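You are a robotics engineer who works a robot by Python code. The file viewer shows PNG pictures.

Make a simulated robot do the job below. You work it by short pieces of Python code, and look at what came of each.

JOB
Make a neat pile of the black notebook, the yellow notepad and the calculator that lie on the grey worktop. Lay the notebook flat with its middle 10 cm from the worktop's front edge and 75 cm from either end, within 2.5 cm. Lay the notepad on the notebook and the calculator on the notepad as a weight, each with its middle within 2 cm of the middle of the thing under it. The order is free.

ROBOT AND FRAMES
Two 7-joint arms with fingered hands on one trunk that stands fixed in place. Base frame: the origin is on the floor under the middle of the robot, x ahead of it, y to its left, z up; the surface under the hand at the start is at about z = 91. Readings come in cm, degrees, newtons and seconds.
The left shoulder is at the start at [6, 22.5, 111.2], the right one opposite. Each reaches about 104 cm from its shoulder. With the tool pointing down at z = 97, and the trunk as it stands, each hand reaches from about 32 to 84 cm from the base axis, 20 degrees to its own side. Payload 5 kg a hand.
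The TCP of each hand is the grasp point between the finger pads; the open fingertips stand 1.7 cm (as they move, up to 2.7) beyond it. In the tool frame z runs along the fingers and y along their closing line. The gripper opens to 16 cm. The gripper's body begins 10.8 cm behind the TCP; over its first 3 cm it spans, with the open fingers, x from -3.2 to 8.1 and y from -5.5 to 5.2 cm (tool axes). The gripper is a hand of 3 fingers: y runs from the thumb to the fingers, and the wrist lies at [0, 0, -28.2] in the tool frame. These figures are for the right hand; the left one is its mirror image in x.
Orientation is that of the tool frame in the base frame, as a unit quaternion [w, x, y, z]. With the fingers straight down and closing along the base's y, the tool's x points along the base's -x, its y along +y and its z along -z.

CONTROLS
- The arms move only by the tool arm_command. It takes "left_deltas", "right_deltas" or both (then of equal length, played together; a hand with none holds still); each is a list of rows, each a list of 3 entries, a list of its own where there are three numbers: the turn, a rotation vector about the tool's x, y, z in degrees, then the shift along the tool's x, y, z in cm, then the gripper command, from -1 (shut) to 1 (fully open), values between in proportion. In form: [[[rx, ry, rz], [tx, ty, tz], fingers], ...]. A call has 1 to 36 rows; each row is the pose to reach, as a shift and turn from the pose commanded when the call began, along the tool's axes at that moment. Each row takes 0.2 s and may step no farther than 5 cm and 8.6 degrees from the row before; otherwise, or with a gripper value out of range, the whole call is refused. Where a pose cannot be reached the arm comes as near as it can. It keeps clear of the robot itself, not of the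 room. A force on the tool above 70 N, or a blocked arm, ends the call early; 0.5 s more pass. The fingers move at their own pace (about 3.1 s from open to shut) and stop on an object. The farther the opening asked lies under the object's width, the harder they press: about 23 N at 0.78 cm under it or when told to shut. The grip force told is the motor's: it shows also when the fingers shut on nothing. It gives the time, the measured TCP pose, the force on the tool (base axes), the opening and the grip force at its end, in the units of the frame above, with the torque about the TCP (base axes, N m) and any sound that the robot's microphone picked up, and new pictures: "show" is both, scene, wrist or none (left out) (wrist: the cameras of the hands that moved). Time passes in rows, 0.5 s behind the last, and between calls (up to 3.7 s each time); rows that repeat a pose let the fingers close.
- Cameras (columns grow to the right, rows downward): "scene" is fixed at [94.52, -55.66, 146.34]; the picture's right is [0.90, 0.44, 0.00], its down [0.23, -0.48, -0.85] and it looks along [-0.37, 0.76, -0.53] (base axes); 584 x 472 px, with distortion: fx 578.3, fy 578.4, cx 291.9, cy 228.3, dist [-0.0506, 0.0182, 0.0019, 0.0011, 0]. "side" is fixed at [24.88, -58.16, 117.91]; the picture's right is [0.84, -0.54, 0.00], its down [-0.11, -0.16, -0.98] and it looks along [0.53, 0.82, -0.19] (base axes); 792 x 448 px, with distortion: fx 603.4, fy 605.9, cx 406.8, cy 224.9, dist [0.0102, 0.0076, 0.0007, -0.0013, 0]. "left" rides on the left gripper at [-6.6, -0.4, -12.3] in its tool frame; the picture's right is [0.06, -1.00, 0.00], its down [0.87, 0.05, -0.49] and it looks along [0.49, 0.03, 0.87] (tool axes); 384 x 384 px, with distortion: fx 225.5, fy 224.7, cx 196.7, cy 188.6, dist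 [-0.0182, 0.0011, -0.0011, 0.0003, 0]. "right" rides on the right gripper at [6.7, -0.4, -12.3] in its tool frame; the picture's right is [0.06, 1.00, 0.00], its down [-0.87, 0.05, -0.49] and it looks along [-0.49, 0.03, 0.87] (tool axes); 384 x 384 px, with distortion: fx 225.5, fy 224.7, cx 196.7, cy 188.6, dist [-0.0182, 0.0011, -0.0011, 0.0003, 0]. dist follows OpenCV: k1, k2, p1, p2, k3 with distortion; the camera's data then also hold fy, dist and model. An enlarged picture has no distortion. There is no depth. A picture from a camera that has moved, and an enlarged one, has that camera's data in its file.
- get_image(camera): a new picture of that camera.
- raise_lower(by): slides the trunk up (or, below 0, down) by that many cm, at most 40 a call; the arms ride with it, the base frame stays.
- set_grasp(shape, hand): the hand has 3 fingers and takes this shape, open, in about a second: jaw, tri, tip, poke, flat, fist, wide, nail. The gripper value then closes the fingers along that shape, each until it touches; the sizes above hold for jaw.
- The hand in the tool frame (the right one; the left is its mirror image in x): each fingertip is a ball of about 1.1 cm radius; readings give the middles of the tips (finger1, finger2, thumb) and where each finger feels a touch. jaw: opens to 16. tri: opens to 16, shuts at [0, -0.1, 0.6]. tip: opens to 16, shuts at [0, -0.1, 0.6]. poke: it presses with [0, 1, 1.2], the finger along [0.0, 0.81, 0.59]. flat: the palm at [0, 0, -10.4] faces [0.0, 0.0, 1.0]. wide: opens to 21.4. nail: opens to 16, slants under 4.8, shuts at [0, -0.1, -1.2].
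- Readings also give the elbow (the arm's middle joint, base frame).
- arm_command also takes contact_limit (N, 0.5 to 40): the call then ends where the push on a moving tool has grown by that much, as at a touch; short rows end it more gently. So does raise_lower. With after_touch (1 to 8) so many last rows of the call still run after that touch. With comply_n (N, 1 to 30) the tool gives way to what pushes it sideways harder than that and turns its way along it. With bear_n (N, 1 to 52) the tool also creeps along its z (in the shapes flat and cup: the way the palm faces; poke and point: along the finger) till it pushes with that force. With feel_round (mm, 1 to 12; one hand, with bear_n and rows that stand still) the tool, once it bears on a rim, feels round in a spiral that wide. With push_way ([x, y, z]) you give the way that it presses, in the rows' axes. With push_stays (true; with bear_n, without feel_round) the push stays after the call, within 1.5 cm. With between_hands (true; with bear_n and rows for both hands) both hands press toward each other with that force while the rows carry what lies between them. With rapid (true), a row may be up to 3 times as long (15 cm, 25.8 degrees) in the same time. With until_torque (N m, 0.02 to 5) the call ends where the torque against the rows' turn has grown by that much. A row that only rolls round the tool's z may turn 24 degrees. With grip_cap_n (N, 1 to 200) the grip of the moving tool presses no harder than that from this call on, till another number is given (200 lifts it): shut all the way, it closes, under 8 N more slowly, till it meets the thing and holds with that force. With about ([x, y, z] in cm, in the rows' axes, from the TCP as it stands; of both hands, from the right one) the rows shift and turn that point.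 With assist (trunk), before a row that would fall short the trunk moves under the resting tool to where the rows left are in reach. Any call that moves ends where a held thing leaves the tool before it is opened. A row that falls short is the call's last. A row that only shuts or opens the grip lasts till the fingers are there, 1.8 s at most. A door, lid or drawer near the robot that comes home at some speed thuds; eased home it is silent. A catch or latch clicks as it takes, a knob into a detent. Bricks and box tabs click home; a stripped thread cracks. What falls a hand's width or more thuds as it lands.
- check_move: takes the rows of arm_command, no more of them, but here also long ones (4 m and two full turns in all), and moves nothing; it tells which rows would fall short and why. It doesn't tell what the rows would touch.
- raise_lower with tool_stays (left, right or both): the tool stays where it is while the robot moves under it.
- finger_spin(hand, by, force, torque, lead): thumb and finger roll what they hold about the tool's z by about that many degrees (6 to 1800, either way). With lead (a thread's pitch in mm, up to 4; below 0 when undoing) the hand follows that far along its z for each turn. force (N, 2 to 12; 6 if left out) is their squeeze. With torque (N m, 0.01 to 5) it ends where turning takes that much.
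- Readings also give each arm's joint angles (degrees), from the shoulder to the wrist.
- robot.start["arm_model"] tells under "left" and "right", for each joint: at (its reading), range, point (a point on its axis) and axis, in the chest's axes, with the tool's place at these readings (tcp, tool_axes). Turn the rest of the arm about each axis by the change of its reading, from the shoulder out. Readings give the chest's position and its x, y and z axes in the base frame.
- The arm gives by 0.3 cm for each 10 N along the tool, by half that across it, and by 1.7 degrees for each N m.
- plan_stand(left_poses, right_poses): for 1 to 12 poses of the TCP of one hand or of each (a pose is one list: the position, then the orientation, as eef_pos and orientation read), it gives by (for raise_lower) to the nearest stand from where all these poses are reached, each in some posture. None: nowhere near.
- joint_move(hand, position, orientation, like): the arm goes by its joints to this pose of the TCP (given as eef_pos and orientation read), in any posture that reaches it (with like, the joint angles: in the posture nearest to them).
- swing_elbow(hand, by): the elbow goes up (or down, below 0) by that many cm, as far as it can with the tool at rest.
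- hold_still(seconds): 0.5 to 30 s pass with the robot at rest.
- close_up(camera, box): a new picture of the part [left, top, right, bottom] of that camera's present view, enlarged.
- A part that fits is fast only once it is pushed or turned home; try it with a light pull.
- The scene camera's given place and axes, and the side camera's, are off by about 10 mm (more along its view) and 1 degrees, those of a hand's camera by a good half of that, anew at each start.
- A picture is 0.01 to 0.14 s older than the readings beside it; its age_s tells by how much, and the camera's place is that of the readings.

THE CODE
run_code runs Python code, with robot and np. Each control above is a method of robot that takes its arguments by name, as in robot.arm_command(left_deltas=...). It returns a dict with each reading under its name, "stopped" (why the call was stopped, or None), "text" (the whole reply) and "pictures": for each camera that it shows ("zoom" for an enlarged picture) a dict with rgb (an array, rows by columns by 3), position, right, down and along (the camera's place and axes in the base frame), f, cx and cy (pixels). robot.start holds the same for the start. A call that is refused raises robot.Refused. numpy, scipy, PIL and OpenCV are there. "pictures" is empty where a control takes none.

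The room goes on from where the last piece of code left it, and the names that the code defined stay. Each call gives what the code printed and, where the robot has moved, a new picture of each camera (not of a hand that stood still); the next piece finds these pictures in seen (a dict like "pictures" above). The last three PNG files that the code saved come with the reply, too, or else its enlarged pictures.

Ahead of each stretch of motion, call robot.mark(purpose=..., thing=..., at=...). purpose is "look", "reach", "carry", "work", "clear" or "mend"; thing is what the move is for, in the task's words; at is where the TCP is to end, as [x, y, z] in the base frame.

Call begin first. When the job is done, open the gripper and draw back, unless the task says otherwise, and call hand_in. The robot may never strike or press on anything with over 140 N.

Request:
begin()

```text
The code runs in /workdir/runs/start0.
t: 0.0
left_eef_pos: [61.41, 40.34, 115.34]
left_orientation: [0.0, 0.0, 1.0, 0.001]
left_contact_force: [0.5, -0.2, -0.3]
left_torque: [0.03, 0.0, -0.02]
left_finger_gap: 15.96
left_gripper_force: 0.1
left_shape: jaw
left_fingertips: [[-1.56, 9.13, 0.62], [1.53, 9.07, 0.66], [0.0, -9.21, 0.47]]
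left_joint angles: [3.5, 24.5, -3.7, 69.3, -49.8, 101.3, 53.3]
left_elbow: [26.02, 35.77, 143.54]
right_eef_pos: [69.42, -26.25, 109.55]
right_orientation: [0.0, 0.001, 1.0, 0.0]
right_contact_force: [0.3, -0.2, -0.1]
right_torque: [0.03, 0.0, 0.02]
right_finger_gap: 15.98
right_gripper_force: 0.0
right_shape: jaw
right_fingertips: [[1.51, 8.99, 0.7], [-1.49, 8.99, 0.62], [-0.01, -9.18, 0.45]]
right_joint angles: [2.7, 39.5, 15.0, 61.6, -60.9, 101.5, -108.1]
right_elbow: [34.41, -32.43, 137.78]
trunk travel left (down, up): [-50.0, 9.0]
chest position: [0.02, 0.05, 111.23]
chest axes: [[1.0, 0.0, -0.0001], [0.0, 1.0, 0.0], [0.0001, 0.0, 1.0]]
at 0 s; pictures: scene, right, left, side
```

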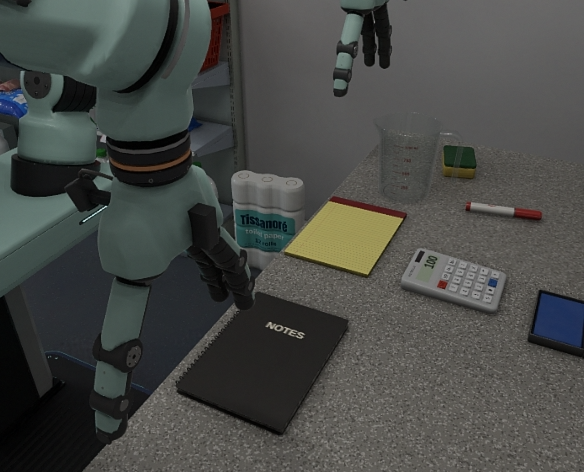

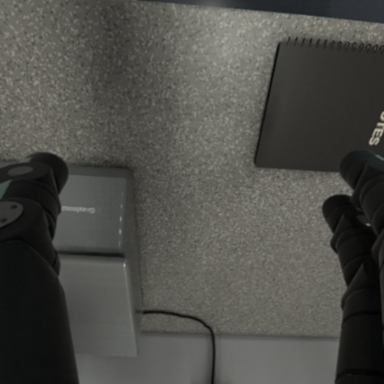

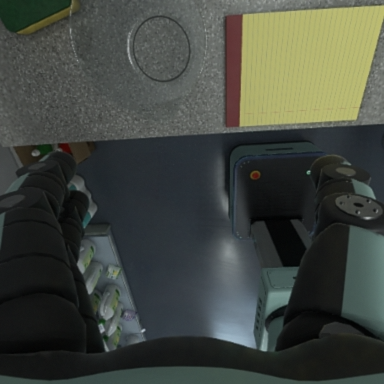

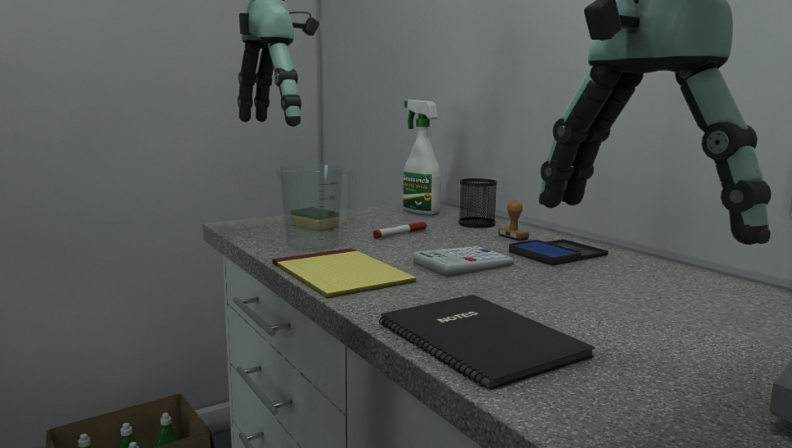

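```python
import numpy as np, cv2, json
from PIL import Image
print(robot.start.keys())
for k,v in robot.start['pictures'].items():
    print(k,{a:(b if a!='rgb' else b.shape) for a,b in v.items()})
print(robot.start['arm_model'])
S=robot.start['pictures']
for k in ['scene','side','left','right']:
    im=Image.fromarray(S[k]['rgb']); im=im.resize((im.width*2,im.height*2),Image.LANCZOS); im.save(f'{k}2.png')
```

```text
dict_keys(['stopped', 'text', 't', 'left_eef_pos', 'left_orientation', 'left_contact_force', 'left_torque', 'left_finger_gap', 'left_gripper_force', 'left_shape', 'left_fingertips', 'left_joint angles', 'left_elbow', 'right_eef_pos', 'right_orientation', 'right_contact_force', 'right_torque', 'right_finger_gap', 'right_gripper_force', 'right_shape', 'right_fingertips', 'right_joint angles', 'right_elbow', 'trunk travel left (down, up)', 'chest position', 'chest axes', 'pictures', 'arm_model'])
scene {'position': array([ 94.52, -55.66, 146.34]), 'right': array([0.8971, 0.4418, 0.    ]), 'down': array([ 0.2342, -0.4756, -0.8479]), 'along': array([-0.3746,  0.7607, -0.5301]), 'f': 578.3, 'cx': 291.9, 'cy': 228.3, 'fy': 578.4, 'dist': array([-0.0506,  0.0182,  0.0019,  0.0011,  0.    ]), 'model': 'radial', 'age_s': 0.028, 'rgb': (472, 584, 3)}
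right {'position': array([ 62.75, -26.7 , 121.9 ]), 'right': array([-6.200e-02,  9.981e-01, -1.000e-04]), 'down': array([0.8695, 0.054 , 0.491 ]), 'along': array([ 0.4901,  0.0303, -0.8711]), 'f': 225.5, 'cx': 196.7, 'cy': 188.6, 'fy': 224.7, 'dist': array([-0.0182,  0.0011, -0.0011,  0.0003,  0.    ]), 'model': 'radial', 'age_s': 0.025, 'rgb': (384, 384, 3)}
left {'position': array([ 68.08,  39.95, 127.77]), 'right': array([-6.230e-02, -9.981e-01,  3.000e-04]), 'down': array([-0.8693,  0.0544,  0.4912]), 'along': array([-0.4902,  0.0304, -0.871 ]), 'f': 225.5, 'cx': 196.7, 'cy': 188.6, 'fy': 224.7, 'dist': array([-0.0182,  0.0011, -0.0011,  0.0003,  0.    ]), 'model': 'radial', 'age_s': 0.042, 'rgb': (384, 384, 3)}
side {'position': array([ 24.88, -58.16, 117.91]), 'right': array([ 0.8402, -0.5422,  0.    ]), 'down': array([-0.1055, -0.1634, -0.9809]), 'along': array([ 0.5319,  0.8242, -0.1945]), 'f': 603.4, 'cx': 406.8, 'cy': 224.9, 'fy': 605.9, 'dist': array([ 0.0102,  0.0076,  0.0007, -0.0013,  0.    ]), 'model': 'radial', 'age_s': 0.036, 'rgb': (448, 792, 3)}
{'left': {'at': [3.51, 24.52, -3.75, 69.26, -49.84, 101.3, 53.28], 'range': [[-129.0, 129.0], [-84.0, 118.0], [-147.0, 147.0], [2.0, 147.0], [-164.0, 164.0], [-164.0, 164.0], [-172.0, 172.0]], 'point': [[5.99, 16.62, -16.03], [5.99, 22.48, 0.01], [10.98, 26.52, 10.2], [26.14, 35.86, 32.31], [37.6, 38.16, 34.82], [61.39, 40.38, 32.35], [61.4, 40.38, 25.35]], 'axis': [[-0.0001, 0.3429, 0.9394], [-0.0612, 0.9376, -0.3422], [-0.4142, -0.3358, -0.846], [-0.1205, 0.9415, -0.3148], [-0.9904, -0.0923, 0.1029], [-0.5177, 0.6941, 0.5002], [-0.0002, -0.0002, 1.0]], 'slides': [False, False, False, False, False, False, False], 'tcp': [61.4, 40.38, 4.18], 'tool_axes': [[-1.0, 0.0001, -0.0002], [0.0001, 1.0, 0.0002], [0.0002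, 0.0002, -1.0]]}, 'right': {'at': [2.68, 39.48, 14.97, 61.59, -60.87, 101.53, -108.07], 'range': [[-129.0, 129.0], [-84.0, 118.0], [-147.0, 147.0], [2.0, 147.0], [-164.0, 164.0], [-164.0, 164.0], [-172.0, 172.0]], 'point': [[5.99, -16.63, -16.03], [5.99, -22.49, 0.01], [13.64, -26.01, 8.62], [34.44, -32.61, 26.77], [46.16, -31.78, 29.02], [69.42, -26.24, 26.61], [69.42, -26.24, 19.61]], 'axis': [[0.0001, 0.3429, -0.9394], [0.0468, 0.9383, 0.3426], [0.6351, -0.2926, 0.7149], [-0.1539, 0.8589, 0.4884], [0.9679, 0.2304, -0.1001], [0.2691, 0.8232, -0.4999], [0.0002, 0.0002, -1.0]], 'slides': [False, False, False, False, False, False, False], 'tcp': [69.42, -26.24, -1.56], 'tool_axes': [[-1.0, 0.0005, -0.0002], [0.0005, 1.0, 0.0002], [0.0002, 0.0002, -1.0]]}}
at 0 s; pictures: side2.png, left2.png, right2.png
```

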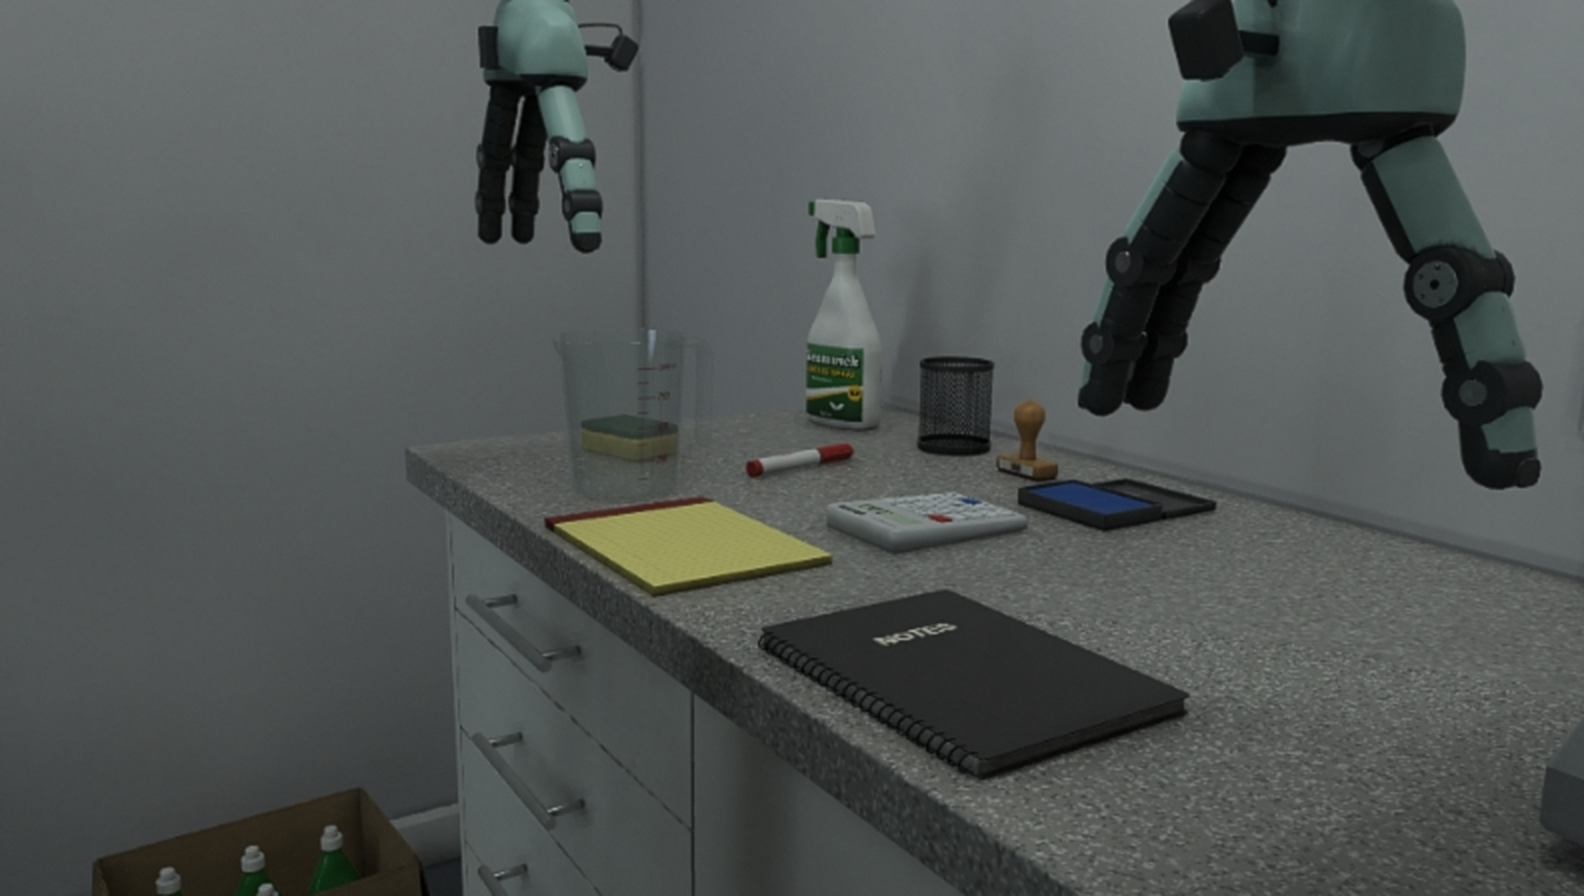

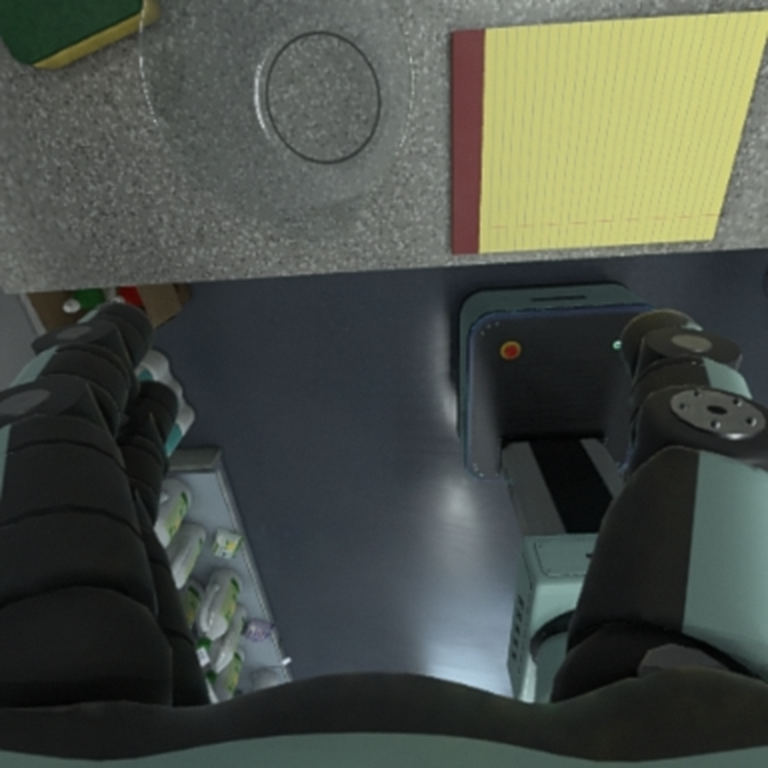

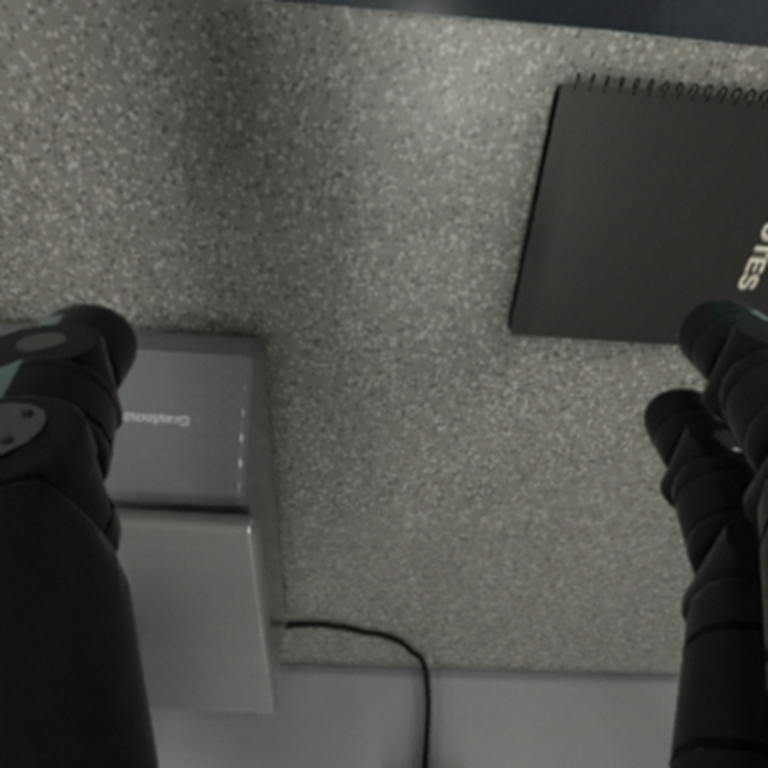

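```python
def ray(c,u,v):
    K=np.array([[c['f'],0,c['cx']],[0,c.get('fy',c['f']),c['cy']],[0,0,1.]])
    d=np.array(c.get('dist',np.zeros(5)),float)
    p=cv2.undistortPoints(np.array([[[u,v]]],float),K,d)[0,0]
    r=p[0]*np.array(c['right'])+p[1]*np.array(c['down'])+np.array(c['along'])
    return np.array(c['position'],float), r/np.linalg.norm(r)
def onz(c,u,v,z):
    o,r=ray(c,u,v); return o+r*(z-o[2])/r[2]
def proj(c,P):
    P=np.atleast_2d(np.array(P,float))-np.array(c['position'])
    X=np.stack([P@np.array(c['right']),P@np.array(c['down']),P@np.array(c['along'])],1)
    K=np.array([[c['f'],0,c['cx']],[0,c.get('fy',c['f']),c['cy']],[0,0,1.]])
    d=np.array(c.get('dist',np.zeros(5)),float)
    return cv2.projectPoints(X,np.zeros(3),np.zeros(3),K,d)[0][:,0]
def tri(*obs):
    A=np.zeros((3,3));b=np.zeros(3);R=[]
    for c,u,v in obs:
        o,r=ray(c,u,v);M=np.eye(3)-np.outer(r,r);A+=M;b+=M@o;R.append((o,M))
    p=np.linalg.solve(A,b)
    return p,[round(float(np.linalg.norm(M@(p-o))),2) for o,M in R]
Z={}
def zoom(name,cam,box):
    r=robot.close_up(camera=cam,box=box); z=r['pictures']['zoom']; Z[name]=z
    Image.fromarray(z['rgb']).save(name+'.png'); print(name,z['rgb'].shape,{a:b for a,b in z.items() if a!='rgb'})
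    return z
zoom('sc_nb','scene',[165,270,365,450])
zoom('sc_pad','scene',[270,170,420,290])
zoom('sc_calc','scene',[385,225,525,325])
```

```text
sc_nb (475, 584, 3) {'position': array([ 94.52, -55.66, 146.34]), 'right': array([0.8971, 0.4418, 0.    ]), 'down': array([ 0.2342, -0.4756, -0.8479]), 'along': array([-0.3746,  0.7607, -0.5301]), 'f': 1512.1, 'cx': 363.3, 'cy': -109.2, 'age_s': 0.028}
sc_pad (475, 584, 3) {'position': array([ 94.52, -55.66, 146.34]), 'right': array([0.8971, 0.4418, 0.    ]), 'down': array([ 0.2342, -0.4756, -0.8479]), 'along': array([-0.3746,  0.7607, -0.5301]), 'f': 2245.7, 'cx': 85.2, 'cy': 231.1, 'age_s': 0.028}
sc_calc (475, 584, 3) {'position': array([ 94.52, -55.66, 146.34]), 'right': array([0.8971, 0.4418, 0.    ]), 'down': array([ 0.2342, -0.4756, -0.8479]), 'along': array([-0.3746,  0.7607, -0.5301]), 'f': 2384.9, 'cx': -384.2, 'cy': 44.3, 'age_s': 0.028}
at 0 s; pictures: sc_nb.png, sc_pad.png, sc_calc.png
```

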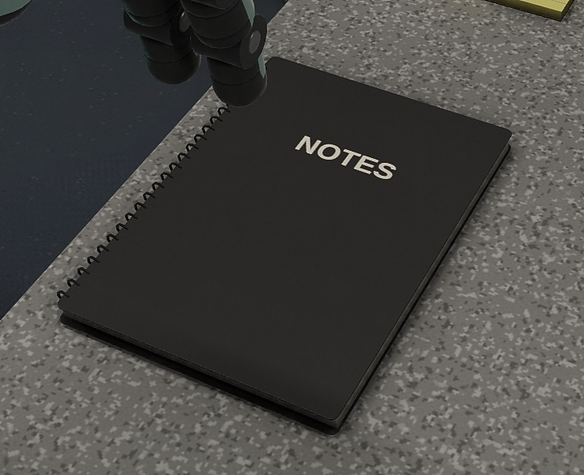

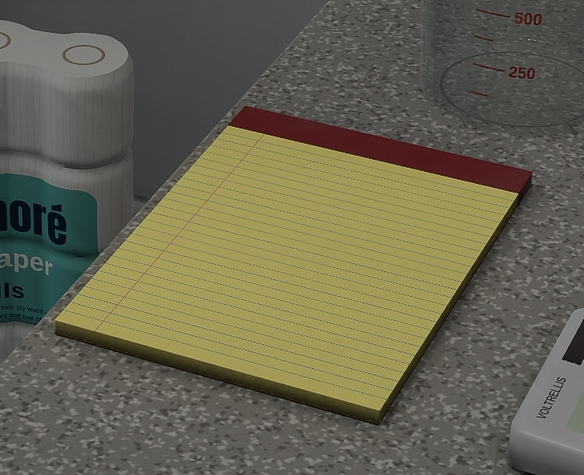

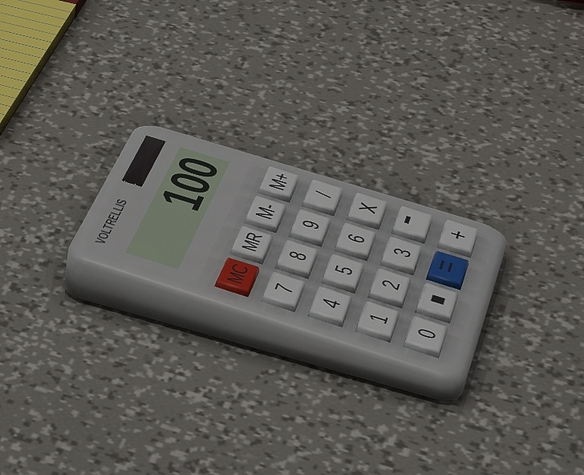

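```python
zoom('si_nb','side',[370,280,610,400])
zoom('si_pad','side',[190,200,430,320])
zoom('si_calc','side',[400,220,530,290])
```

```text
si_nb (447, 792, 3) {'position': array([ 24.88, -58.16, 117.91]), 'right': array([ 0.8402, -0.5422,  0.    ]), 'down': array([-0.1055, -0.1634, -0.9809]), 'along': array([ 0.5319,  0.8242, -0.1945]), 'f': 1991.3, 'cx': 121.3, 'cy': -154.3, 'age_s': 0.036}
si_pad (447, 792, 3) {'position': array([ 24.88, -58.16, 117.91]), 'right': array([ 0.8402, -0.5422,  0.    ]), 'down': array([-0.1055, -0.1634, -0.9809]), 'along': array([ 0.5319,  0.8242, -0.1945]), 'f': 1996.0, 'cx': 715.0, 'cy': 107.9, 'age_s': 0.036}
si_calc (447, 792, 3) {'position': array([ 24.88, -58.16, 117.91]), 'right': array([ 0.8402, -0.5422,  0.    ]), 'down': array([-0.1055, -0.1634, -0.9809]), 'along': array([ 0.5319,  0.8242, -0.1945]), 'f': 3675.3, 'cx': 41.2, 'cy': 40.9, 'age_s': 0.036}
at 0 s; pictures: si_nb.png, si_pad.png, si_calc.png
```

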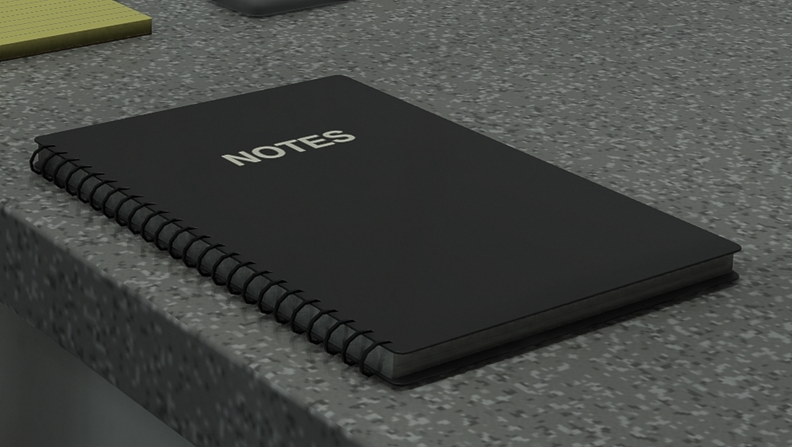

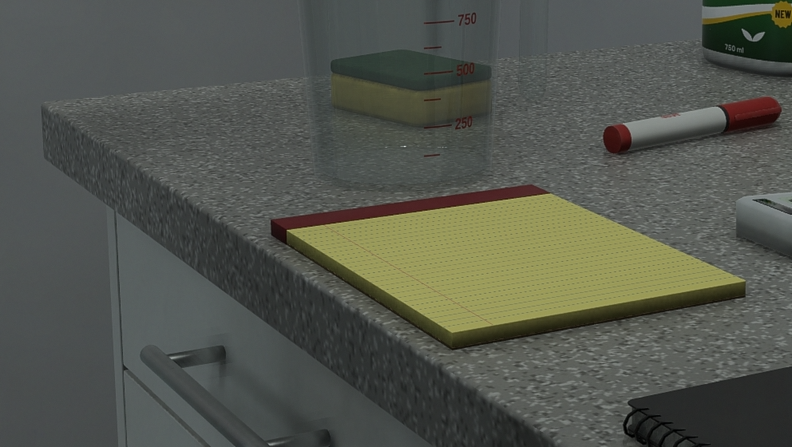

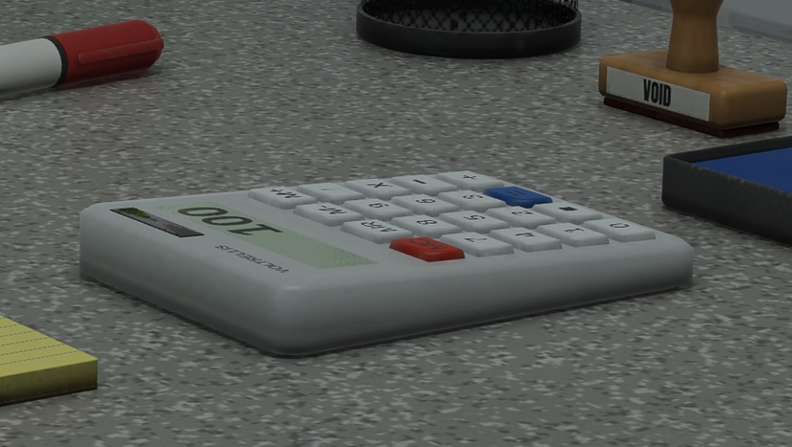

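```python
zoom('l_pad','left',[210,0,384,150])
zoom('r_nb','right',[234,0,384,190])
zoom('sc_end','scene',[350,100,584,260])
```

```text
l_pad (384, 384, 3) {'position': array([ 68.08,  39.95, 127.77]), 'right': array([-6.230e-02, -9.981e-01,  3.000e-04]), 'down': array([-0.8693,  0.0544,  0.4912]), 'along': array([-0.4902,  0.0304, -0.871 ]), 'f': 486.2, 'cx': -28.7, 'cy': 440.0, 'age_s': 0.042}
r_nb (384, 384, 3) {'position': array([ 62.75, -26.7 , 121.9 ]), 'right': array([-6.200e-02,  9.981e-01, -1.000e-04]), 'down': array([0.8695, 0.054 , 0.491 ]), 'along': array([ 0.4901,  0.0303, -0.8711]), 'f': 444.7, 'cx': -18.7, 'cy': 380.7, 'age_s': 0.025}
sc_end (475, 584, 3) {'position': array([ 94.52, -55.66, 146.34]), 'right': array([0.8971, 0.4418, 0.    ]), 'down': array([ 0.2342, -0.4756, -0.8479]), 'along': array([-0.3746,  0.7607, -0.5301]), 'f': 1419.8, 'cx': -142.7, 'cy': 358.6, 'age_s': 0.028}
at 0 s; pictures: l_pad.png, r_nb.png, sc_end.png
```

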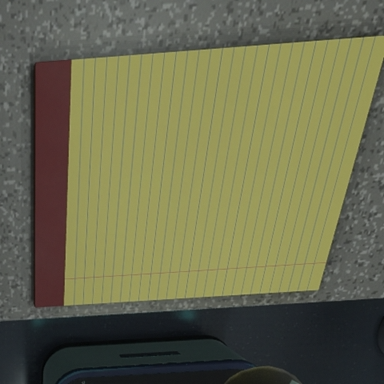

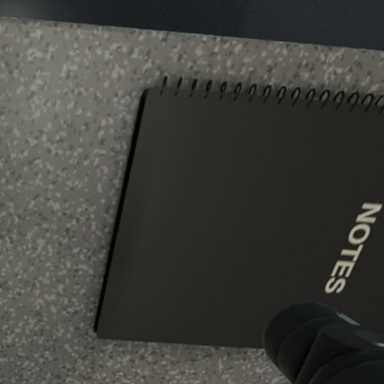

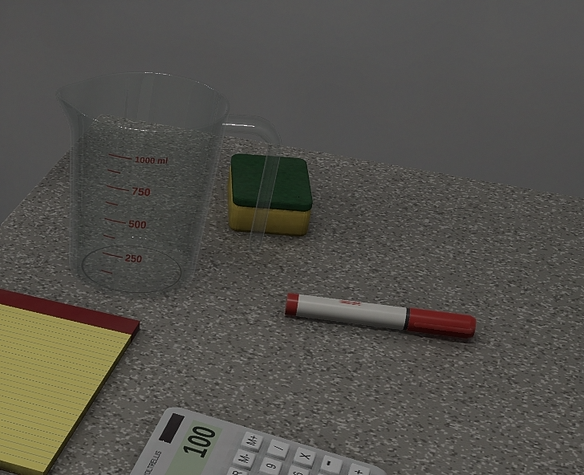

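```python
zoom('l_end','left',[0,90,100,190])
zoom('si_R','side',[520,120,792,273])
zoom('si_L','side',[200,50,360,140])
```

```text
l_end (384, 384, 3) {'position': array([ 68.08,  39.95, 127.77]), 'right': array([-6.230e-02, -9.981e-01,  3.000e-04]), 'down': array([-0.8693,  0.0544,  0.4912]), 'along': array([-0.4902,  0.0304, -0.871 ]), 'f': 840.6, 'cx': 745.7, 'cy': 376.0, 'age_s': 0.042}
si_R (447, 792, 3) {'position': array([ 24.88, -58.16, 117.91]), 'right': array([ 0.8402, -0.5422,  0.    ]), 'down': array([-0.1055, -0.1634, -0.9809]), 'along': array([ 0.5319,  0.8242, -0.1945]), 'f': 1764.0, 'cx': -331.1, 'cy': 306.2, 'age_s': 0.036}
si_L (447, 792, 3) {'position': array([ 24.88, -58.16, 117.91]), 'right': array([ 0.8402, -0.5422,  0.    ]), 'down': array([-0.1055, -0.1634, -0.9809]), 'along': array([ 0.5319,  0.8242, -0.1945]), 'f': 2995.1, 'cx': 1023.5, 'cy': 865.0, 'age_s': 0.036}
at 0 s; pictures: l_end.png, si_R.png, si_L.png
```

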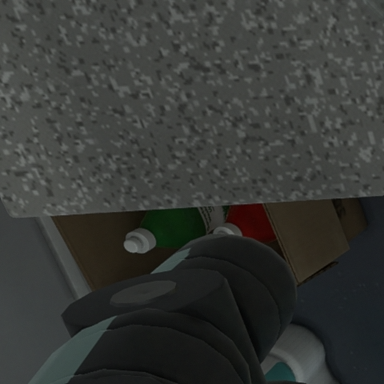

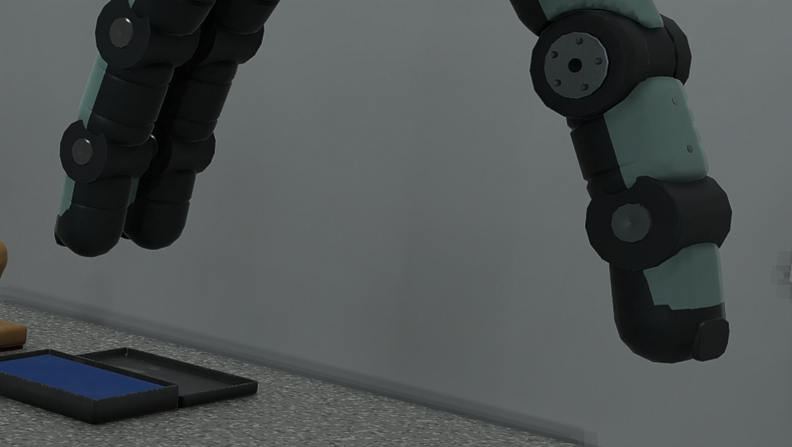

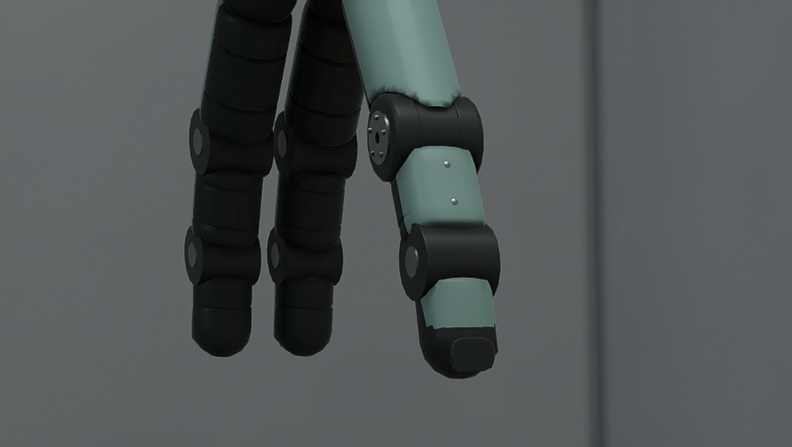

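```python
zoom('sc_R','scene',[60,250,280,450])
zoom('sc_L','scene',[300,10,420,110])
zoom('si_corner','side',[185,195,317,270])
```

```text
sc_R (475, 584, 3) {'position': array([ 94.52, -55.66, 146.34]), 'right': array([0.8971, 0.4418, 0.    ]), 'down': array([ 0.2342, -0.4756, -0.8479]), 'along': array([-0.3746,  0.7607, -0.5301]), 'f': 1355.2, 'cx': 581.6, 'cy': -51.0, 'age_s': 0.028}
sc_L (475, 584, 3) {'position': array([ 94.52, -55.66, 146.34]), 'right': array([0.8971, 0.4418, 0.    ]), 'down': array([ 0.2342, -0.4756, -0.8479]), 'along': array([-0.3746,  0.7607, -0.5301]), 'f': 2690.2, 'cx': -27.6, 'cy': 1026.7, 'age_s': 0.028}
si_corner (447, 792, 3) {'position': array([ 24.88, -58.16, 117.91]), 'right': array([ 0.8402, -0.5422,  0.    ]), 'down': array([-0.1055, -0.1634, -0.9809]), 'along': array([ 0.5319,  0.8242, -0.1945]), 'f': 3614.5, 'cx': 1327.0, 'cy': 178.3, 'age_s': 0.036}
at 0 s; pictures: sc_R.png, sc_L.png, si_corner.png
```

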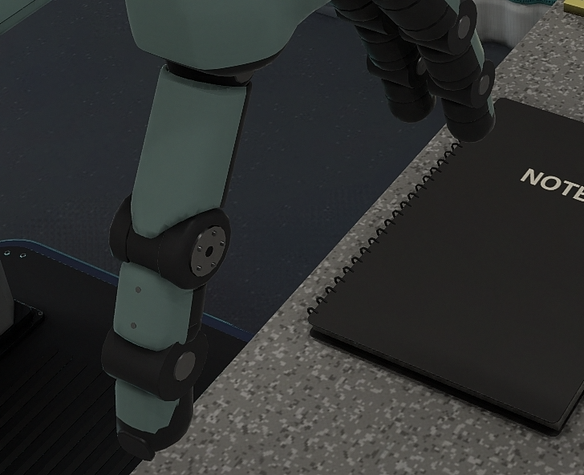

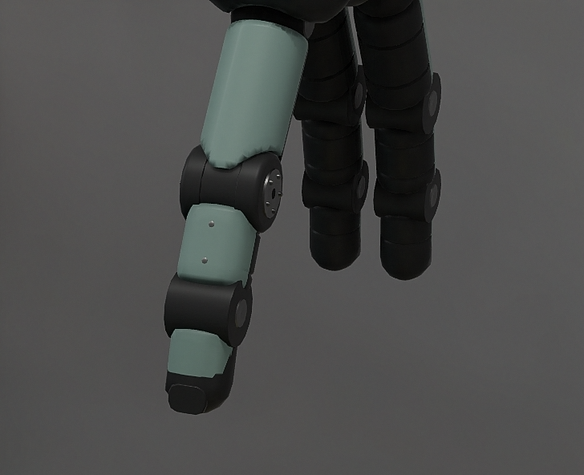

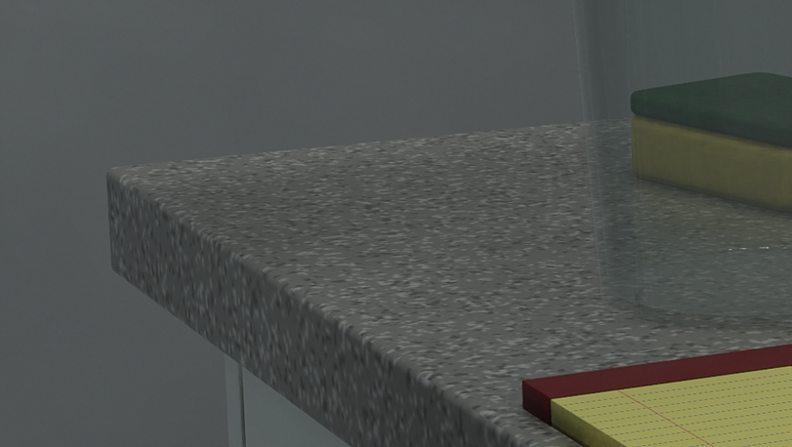

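```python
from scipy.spatial.transform import Rotation as Rot
from scipy.optimize import least_squares
def q2R(q): return Rot.from_quat([q[1],q[2],q[3],q[0]]).as_matrix()
st=robot.start
def tips(r,h):
    R=q2R(r[h+'_orientation']); return np.array(r[h+'_eef_pos'])+np.array(r[h+'_fingertips'])@R.T
tR=tips(st,'right'); tL=tips(st,'left'); print(tR,tL)
for n in ['si_R','sc_R']: print(n,proj(Z[n],tR))
for n in ['si_L','sc_L']: print(n,proj(Z[n],tL))
print('right',proj(S['right'],tR)); print('left',proj(S['left'],tL))
pts={'nbFR':[('sc_nb',57,309),('si_nb',397,355),('r_nb',146,88)],
'nbRR':[('sc_nb',340,424),('si_nb',746,249),('r_nb',96,337)],
'nbRL':[('sc_nb',514,132),('si_nb',339,73)],
'nbFL':[('sc_nb',271,56),('si_nb',31,137)],
'pFL':[('sc_pad',245,106),('si_pad',271,220),('l_pad',36,306)],
'pRL':[('sc_pad',532,172),('si_pad',535,184),('l_pad',36,62)],
'pRR':[('sc_pad',380,412),('si_pad',745,282)],
'pFR':[('sc_pad',55,321),('si_pad',453,333),('l_pad',318,290)],
'corner':[('si_corner',108,171),('l_end',11,217)]}
for k,v in pts.items(): 
    p,e=tri(*[(Z[n],u,w) for n,u,w in v]); print(k,p.round(2),e)
```

```text
[[ 67.927983   -17.25699798 108.85      ]
 [ 70.927977   -17.26299798 108.93      ]
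 [ 69.41164    -35.43000164 109.1       ]] [[ 62.97        49.47122174 114.73826122]
 [ 59.88        49.41130186 114.6981413 ]
 [ 61.41        31.13095842 114.85158096]]
si_R [[ 91.71943654 235.54048868]
 [154.87617074 225.80356482]
 [671.77820953 315.3752983 ]]
sc_R [[423.48596839 116.43667348]
 [483.24238743 134.75360113]
 [168.14908288 438.12751984]]
si_L [[303.20997352 359.53492938]
 [220.79751779 362.05383961]
 [456.55901586 370.90588229]]
sc_L [[422.07520299 268.43814957]
 [348.7862633  260.0554031 ]
 [216.80167638 395.05055916]]
right [[340.41405832 166.55448966]
 [324.88629074 206.4572561 ]
 [ 52.42984138 173.30734586]]
left [[ 51.3898939  165.7796255 ]
 [ 69.13255871 205.90445139]
 [341.48569897 172.41702329]]
nbFR [ 60.15 -17.86  92.68] [0.11, 0.14, 0.08]
nbRR [ 74.93 -17.84  92.67] [0.2, 0.24, 0.19]
nbRL [74.69  2.68 93.  ] [0.07, 0.07]
nbFL [60.05  2.55 93.1 ] [0.06, 0.06]
pFL [58.8  35.67 92.69] [0.39, 0.21, 0.3]
pRL [73.29 35.61 92.69] [0.24, 0.48, 0.37]
pRR [73.2  14.27 92.66] [0.05, 0.05]
pFR [58.72 15.19 92.2 ] [0.47, 0.46, 0.39]
corner [57.69 72.91 92.58] [0.51, 0.51]
at 0 s; pictures: none, as the robot has not moved
```

```python
zoom('r_f','right',[284,130,384,230])
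zoom('r_t','right',[0,130,100,230])
zoom('l_f','left',[10,130,110,230])
```

```text
r_f (384, 384, 3) {'position': array([ 62.75, -26.7 , 121.9 ]), 'right': array([-6.200e-02,  9.981e-01, -1.000e-04]), 'down': array([0.8695, 0.054 , 0.491 ]), 'along': array([ 0.4901,  0.0303, -0.8711]), 'f': 847.6, 'cx': -329.1, 'cy': 224.1, 'age_s': 0.025}
r_t (384, 384, 3) {'position': array([ 62.75, -26.7 , 121.9 ]), 'right': array([-6.200e-02,  9.981e-01, -1.000e-04]), 'down': array([0.8695, 0.054 , 0.491 ]), 'along': array([ 0.4901,  0.0303, -0.8711]), 'f': 842.7, 'cx': 746.6, 'cy': 223.8, 'age_s': 0.025}
l_f (384, 384, 3) {'position': array([ 68.08,  39.95, 127.77]), 'right': array([-6.230e-02, -9.981e-01,  3.000e-04]), 'down': array([-0.8693,  0.0544,  0.4912]), 'along': array([-0.4902,  0.0304, -0.871 ]), 'f': 845.5, 'cx': 709.8, 'cy': 224.0, 'age_s': 0.042}
at 0 s; pictures: r_f.png, r_t.png, l_f.png
```

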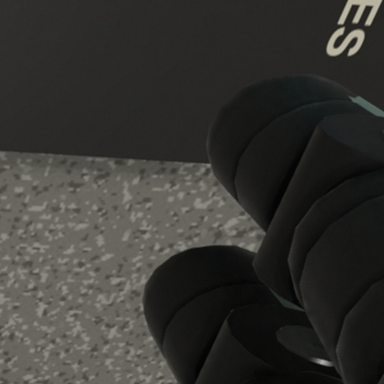

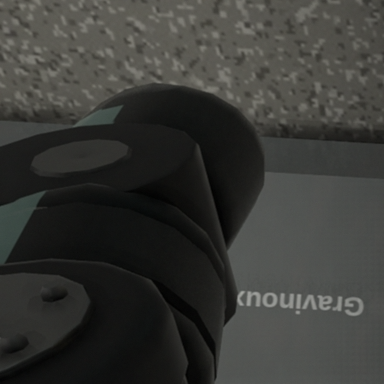

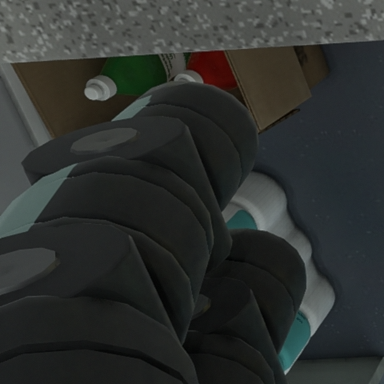

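```python
zoom('l_t','left',[284,130,384,230])
zoom('r_edge','right',[120,0,384,100])
zoom('si_edge','side',[330,300,594,448])
```

```text
l_t (384, 384, 3) {'position': array([ 68.08,  39.95, 127.77]), 'right': array([-6.230e-02, -9.981e-01,  3.000e-04]), 'down': array([-0.8693,  0.0544,  0.4912]), 'along': array([-0.4902,  0.0304, -0.871 ]), 'f': 847.6, 'cx': -329.1, 'cy': 224.1, 'age_s': 0.042}
r_edge (384, 384, 3) {'position': array([ 62.75, -26.7 , 121.9 ]), 'right': array([-6.200e-02,  9.981e-01, -1.000e-04]), 'down': array([0.8695, 0.054 , 0.491 ]), 'along': array([ 0.4901,  0.0303, -0.8711]), 'f': 321.8, 'cx': 110.9, 'cy': 291.2, 'age_s': 0.025}
si_edge (447, 792, 3) {'position': array([ 24.88, -58.16, 117.91]), 'right': array([ 0.8402, -0.5422,  0.    ]), 'down': array([-0.1055, -0.1634, -0.9809]), 'along': array([ 0.5319,  0.8242, -0.1945]), 'f': 1811.0, 'cx': 230.0, 'cy': -221.4, 'age_s': 0.036}
at 0 s; pictures: l_t.png, r_edge.png, si_edge.png
```

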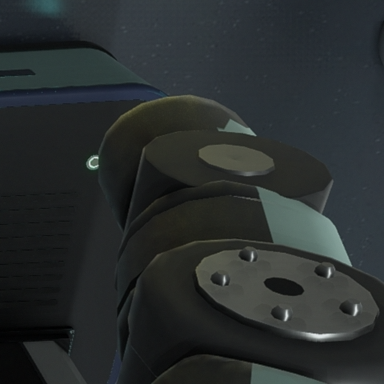

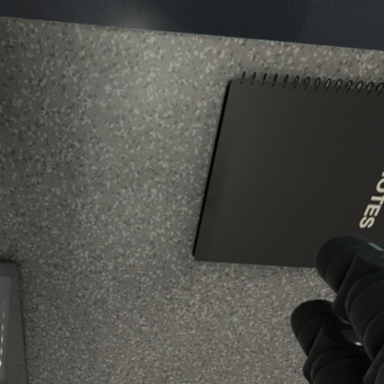

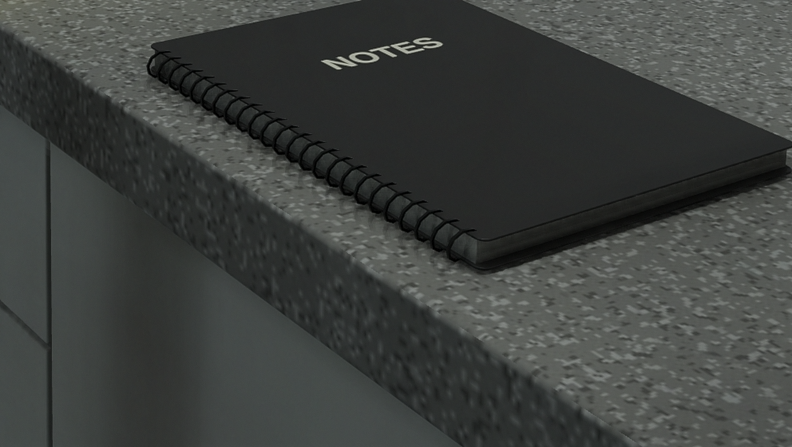

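```python
camof=lambda n:{'sc':'scene','si':'side','l':'left','r':'right'}[n.split('_')[0]]
CAMS=['scene','side','left','right']
def corr(c,d):
    R=np.stack([c['right'],c['down'],c['along']],1).astype(float)
    U,_,Vt=np.linalg.svd(R);R=U@Vt
    R2=R@Rot.from_rotvec(np.radians(d[3:6])).as_matrix()
    o=dict(c); o['position']=np.array(c['position'])+R@d[:3]; o['right'],o['down'],o['along']=R2.T
    return o
def rect(p,zt):
    cx,cy,yaw,W,L,h=p; a=np.radians(yaw); ex=np.array([np.cos(a),np.sin(a),0]); ey=np.array([-np.sin(a),np.cos(a),0]); c=np.array([cx,cy,zt+h])
    return {'FR':c-ex*W/2-ey*L/2,'RR':c+ex*W/2-ey*L/2,'RL':c+ex*W/2+ey*L/2,'FL':c-ex*W/2+ey*L/2}
bott={'nbFR':[('si_nb',397,388),('sc_nb',59,322)],'nbRR':[('si_nb',743,279),('sc_nb',336,438)],
      'pFR':[('sc_pad',56,335),('si_pad',453,348)],'pRR':[('sc_pad',379,425),('si_pad',745,296)],'pFL':[('si_pad',271,235)]}
tipobs=[('si_R',tR[0],92,226),('si_R',tR[1],156,218),('si_R',tR[2],662,313),
('si_L',tL[0],304,327),('si_L',tL[1],222,328),('si_L',tL[2],455,343),
('sc_L',tL[0],406,255),('sc_L',tL[1],335,246),('sc_L',tL[2],202,383),
('sc_R',tR[0],410,98),('sc_R',tR[1],470,117),('sc_R',tR[2],155,415)]
sil=[('r_f',tR[0],0,[(208,140),(225,105),(255,85),(290,77)]),('r_f',tR[1],0,[(143,300),(155,271),(185,251),(215,245)]),
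('r_t',tR[2],1,[(263,160),(255,130),(225,100),(190,86)]),('l_f',tL[0],0,[(258,140),(250,113),(225,90),(190,81)]),('l_f',tL[1],0,[(305,275),(295,248),(265,230)]),
('l_t',tL[2],1,[(98,160),(108,130),(135,106),(175,96)])]
edgeobs=[('r_edge',0,16),('r_edge',383,50),('l_pad',0,322),('l_pad',383,301),('l_end',383,197),('sc_nb',0,320),('sc_nb',290,0),('sc_pad',0,366),('sc_pad',328,0)]
endobs=[('si_corner',560,124),('si_corner',300,149),('sc_end',583,196),('sc_end',330,161)]
def unpack(x):
    D={c:x[6*i:6*i+6] for i,c in enumerate(CAMS)}
    return D,x[24],x[25:31],x[31:37],x[37:40],x[40:42]
def res(x,verbose=False):
    D,zt,nb,pd,(ex,eyaw,ey),rad=unpack(x); r=[];lab=[]
    C={n:corr(z,D[camof(n)]) for n,z in Z.items()}
    G={**{'nb'+k:v for k,v in rect(nb,zt).items()},**{'p'+k:v for k,v in rect(pd,zt).items()}}
    a=np.radians(eyaw); ny=np.array([-np.sin(a),np.cos(a),0]); nx=np.array([np.cos(a),np.sin(a),0])
    G['corner']=np.array([ex,0,zt])+ny*ey
    for k,v in pts.items():
        for n,u,w in v: r+=list((proj(C[n],G[k])[0]-[u,w])/(2.5 if k[0]!='p' else 1.5)); lab+=[(k,n)]*2
    for k,v in bott.items():
        P=G[k].copy();P[2]=zt
        for n,u,w in v: r+=list((proj(C[n],P)[0]-[u,w])/2.5); lab+=[('b'+k,n)]*2
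    for n,P,u,w in tipobs: r+=list((proj(C[n],P)[0]-[u,w])/5); lab+=[('tip',n)]*2
    for n,P,i,L in sil:
        for u,w in L:
            o,d=ray(C[n],u,w); r.append((np.linalg.norm(np.cross(P-o,d))-rad[i])/0.15); lab.append(('sil',n))
    for n,u,w in edgeobs: r.append(((onz(C[n],u,w,zt-0.05)-G['corner'])@nx)/0.15); lab.append(('edge',n))
    for n,u,w in endobs: r.append(((onz(C[n],u,w,zt-0.05)-G['corner'])@ny)/0.6); lab.append(('end',n))
    for c in CAMS:
        s=1 if c in('scene','side') else .6
        r+=list(D[c]/(s*np.array([.6,.6,1.2,.7,.7,.7]))); lab+=[('prior',c)]*6
    r+=[(rad[0]-1.1)/.1,(rad[1]-1.15)/.15,(zt-91)/1.]; lab+=['x']*3
    if verbose:
        for l,e in zip(lab,r):
            if abs(e)>1.5: print(l,round(e,2))
    return np.array(r)
x0=np.r_[np.zeros(24),91,[67.5,-7.5,0,14.8,21,1.2],[66,25,0,14.6,21,.8],[57.5,0,73],[1.1,1.15]]
sol=least_squares(res,x0); D,zt,nb,pd,edge,rad=unpack(sol.x); res(sol.x,True)
sd=np.sqrt(np.diag(np.linalg.inv(sol.jac.T@sol.jac)))
np.set_printoptions(precision=2,suppress=True)
print(sol.cost,len(sol.fun));print(D);print('zt',zt,sd[24]);print('nb',nb,sd[25:31]);print('pad',pd,sd[31:37]);print('edge',edge,sd[37:40]);print(rad)
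```

```text
('pRL', 'si_pad') -1.82
('end', 'sc_end') -2.18
('prior', 'right') 1.55
22.421643989678817 151
{'scene': array([ 0.76,  0.45, -0.76, -0.14, -0.16,  0.15]), 'side': array([ 0.05, -0.02, -0.1 , -0.46,  0.06, -0.64]), 'left': array([ 0.07,  0.1 , -1.02,  0.1 ,  0.16, -0.24]), 'right': array([-0.34, -0.1 ,  1.12,  0.14,  0.2 , -0.15])}
zt 91.06418976823103 0.09314853109360981
nb [67.92 -7.61  0.11 14.8  20.96  1.06] [0.08 0.1  0.19 0.09 0.11 0.06]
pad [66.41 25.05 -0.04 14.75 21.02  0.73] [0.07 0.11 0.15 0.06 0.08 0.05]
edge [57.86  0.08 74.6 ] [0.1  0.12 0.3 ]
[1.01 1.25]
at 0 s; pictures: none, as the robot has not moved
```

```python
def C(n): return corr(Z[n],D[camof(n)])
def CS(pic,cam): return corr(pic,D[cam])
sc=CS(S['scene'],'scene'); si=CS(S['side'],'side')
for nm,a,b in [('MC',(237,274),(427,246)),('=',(448,267),(517,193)),('+',(458,235),(470,177)),('0',(427,333),(620,226)),('M+',(279,181),(282,195)),('solar',(143,160),(155,222))]:
    p,e=tri((C('sc_calc'),*a),(C('si_calc'),*b)); print(nm,p,e)
# bottom edges
for u,v in [(80,303),(250,352),(440,402)]: print('sc bottom near side',onz(C('sc_calc'),u,v,zt))
for u,v in [(330,352),(500,319),(680,287),(90,281),(250,348)]: print('si bottom',onz(C('si_calc'),u,v,zt))
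# top view mosaics
def ortho(c,z,x0,x1,y0,y1,s=20):
    xs=np.arange(x1,x0,-1/s); ys=np.arange(y1,y0,-1/s)
    X,Y=np.meshgrid(xs,ys,indexing='ij'); P=np.stack([X.ravel(),Y.ravel(),np.full(X.size,z)],1)
    Q=P-np.array(c['position']); a=Q@c['along']; x=Q@c['right']/a; y=Q@c['down']/a
    k=np.array(c.get('dist',np.zeros(5))); r2=x*x+y*y; f=1+k[0]*r2+k[1]*r2*r2
    xd=x*f+2*k[2]*x*y+k[3]*(r2+2*x*x); yd=y*f+k[2]*(r2+2*y*y)+2*k[3]*x*y
    u=(xd*c['f']+c['cx']).reshape(X.shape).astype(np.float32); v=(yd*c.get('fy',c['f'])+c['cy']).reshape(X.shape).astype(np.float32)
    im=cv2.remap(c['rgb'],u,v,cv2.INTER_CUBIC).copy()
    g=5 if s<25 else 2
    for xx in range(int(np.ceil(x0/g)*g),int(x1),g):
        r=int((x1-xx)*s); cv2.line(im,(0,r),(12,r),(255,0,0),1); cv2.putText(im,str(xx),(14,r+4),0,.4,(255,255,0),1)
    for yy in range(int(np.ceil(y0/g)*g),int(y1),g):
        r=int((y1-yy)*s); cv2.line(im,(r,0),(r,12),(255,0,0),1); cv2.putText(im,str(yy),(r-8,24),0,.4,(255,255,0),1)
    return im
Image.fromarray(ortho(sc,zt,54,108,-25,78,10)).save('o1.png')
Image.fromarray(ortho(C('sc_calc'),zt+1.5,74,96,10,32,36)).save('o2.png')
```

```text
MC [85.11 15.82 92.89] [0.02, 0.02]
= [91.9  20.17 92.52] [0.0, 0.0]
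+ [91.89 22.28 92.56] [0.01, 0.01]
0 [91.93 15.83 92.55] [0.03, 0.03]
M+ [85.13 22.35 92.87] [0.02, 0.02]
solar [80.07 21.28 92.98] [0.02, 0.02]
sc bottom near side [79.94 14.01 91.06]
sc bottom near side [86.29 13.95 91.06]
sc bottom near side [92.93 14.15 91.06]
si bottom [80.6  14.04 91.06]
si bottom [86.38 14.2  91.06]
si bottom [92.72 14.14 91.06]
si bottom [79.06 22.9  91.06]
si bottom [79.04 15.39 91.06]
at 0 s; pictures: o1.png, o2.png
```

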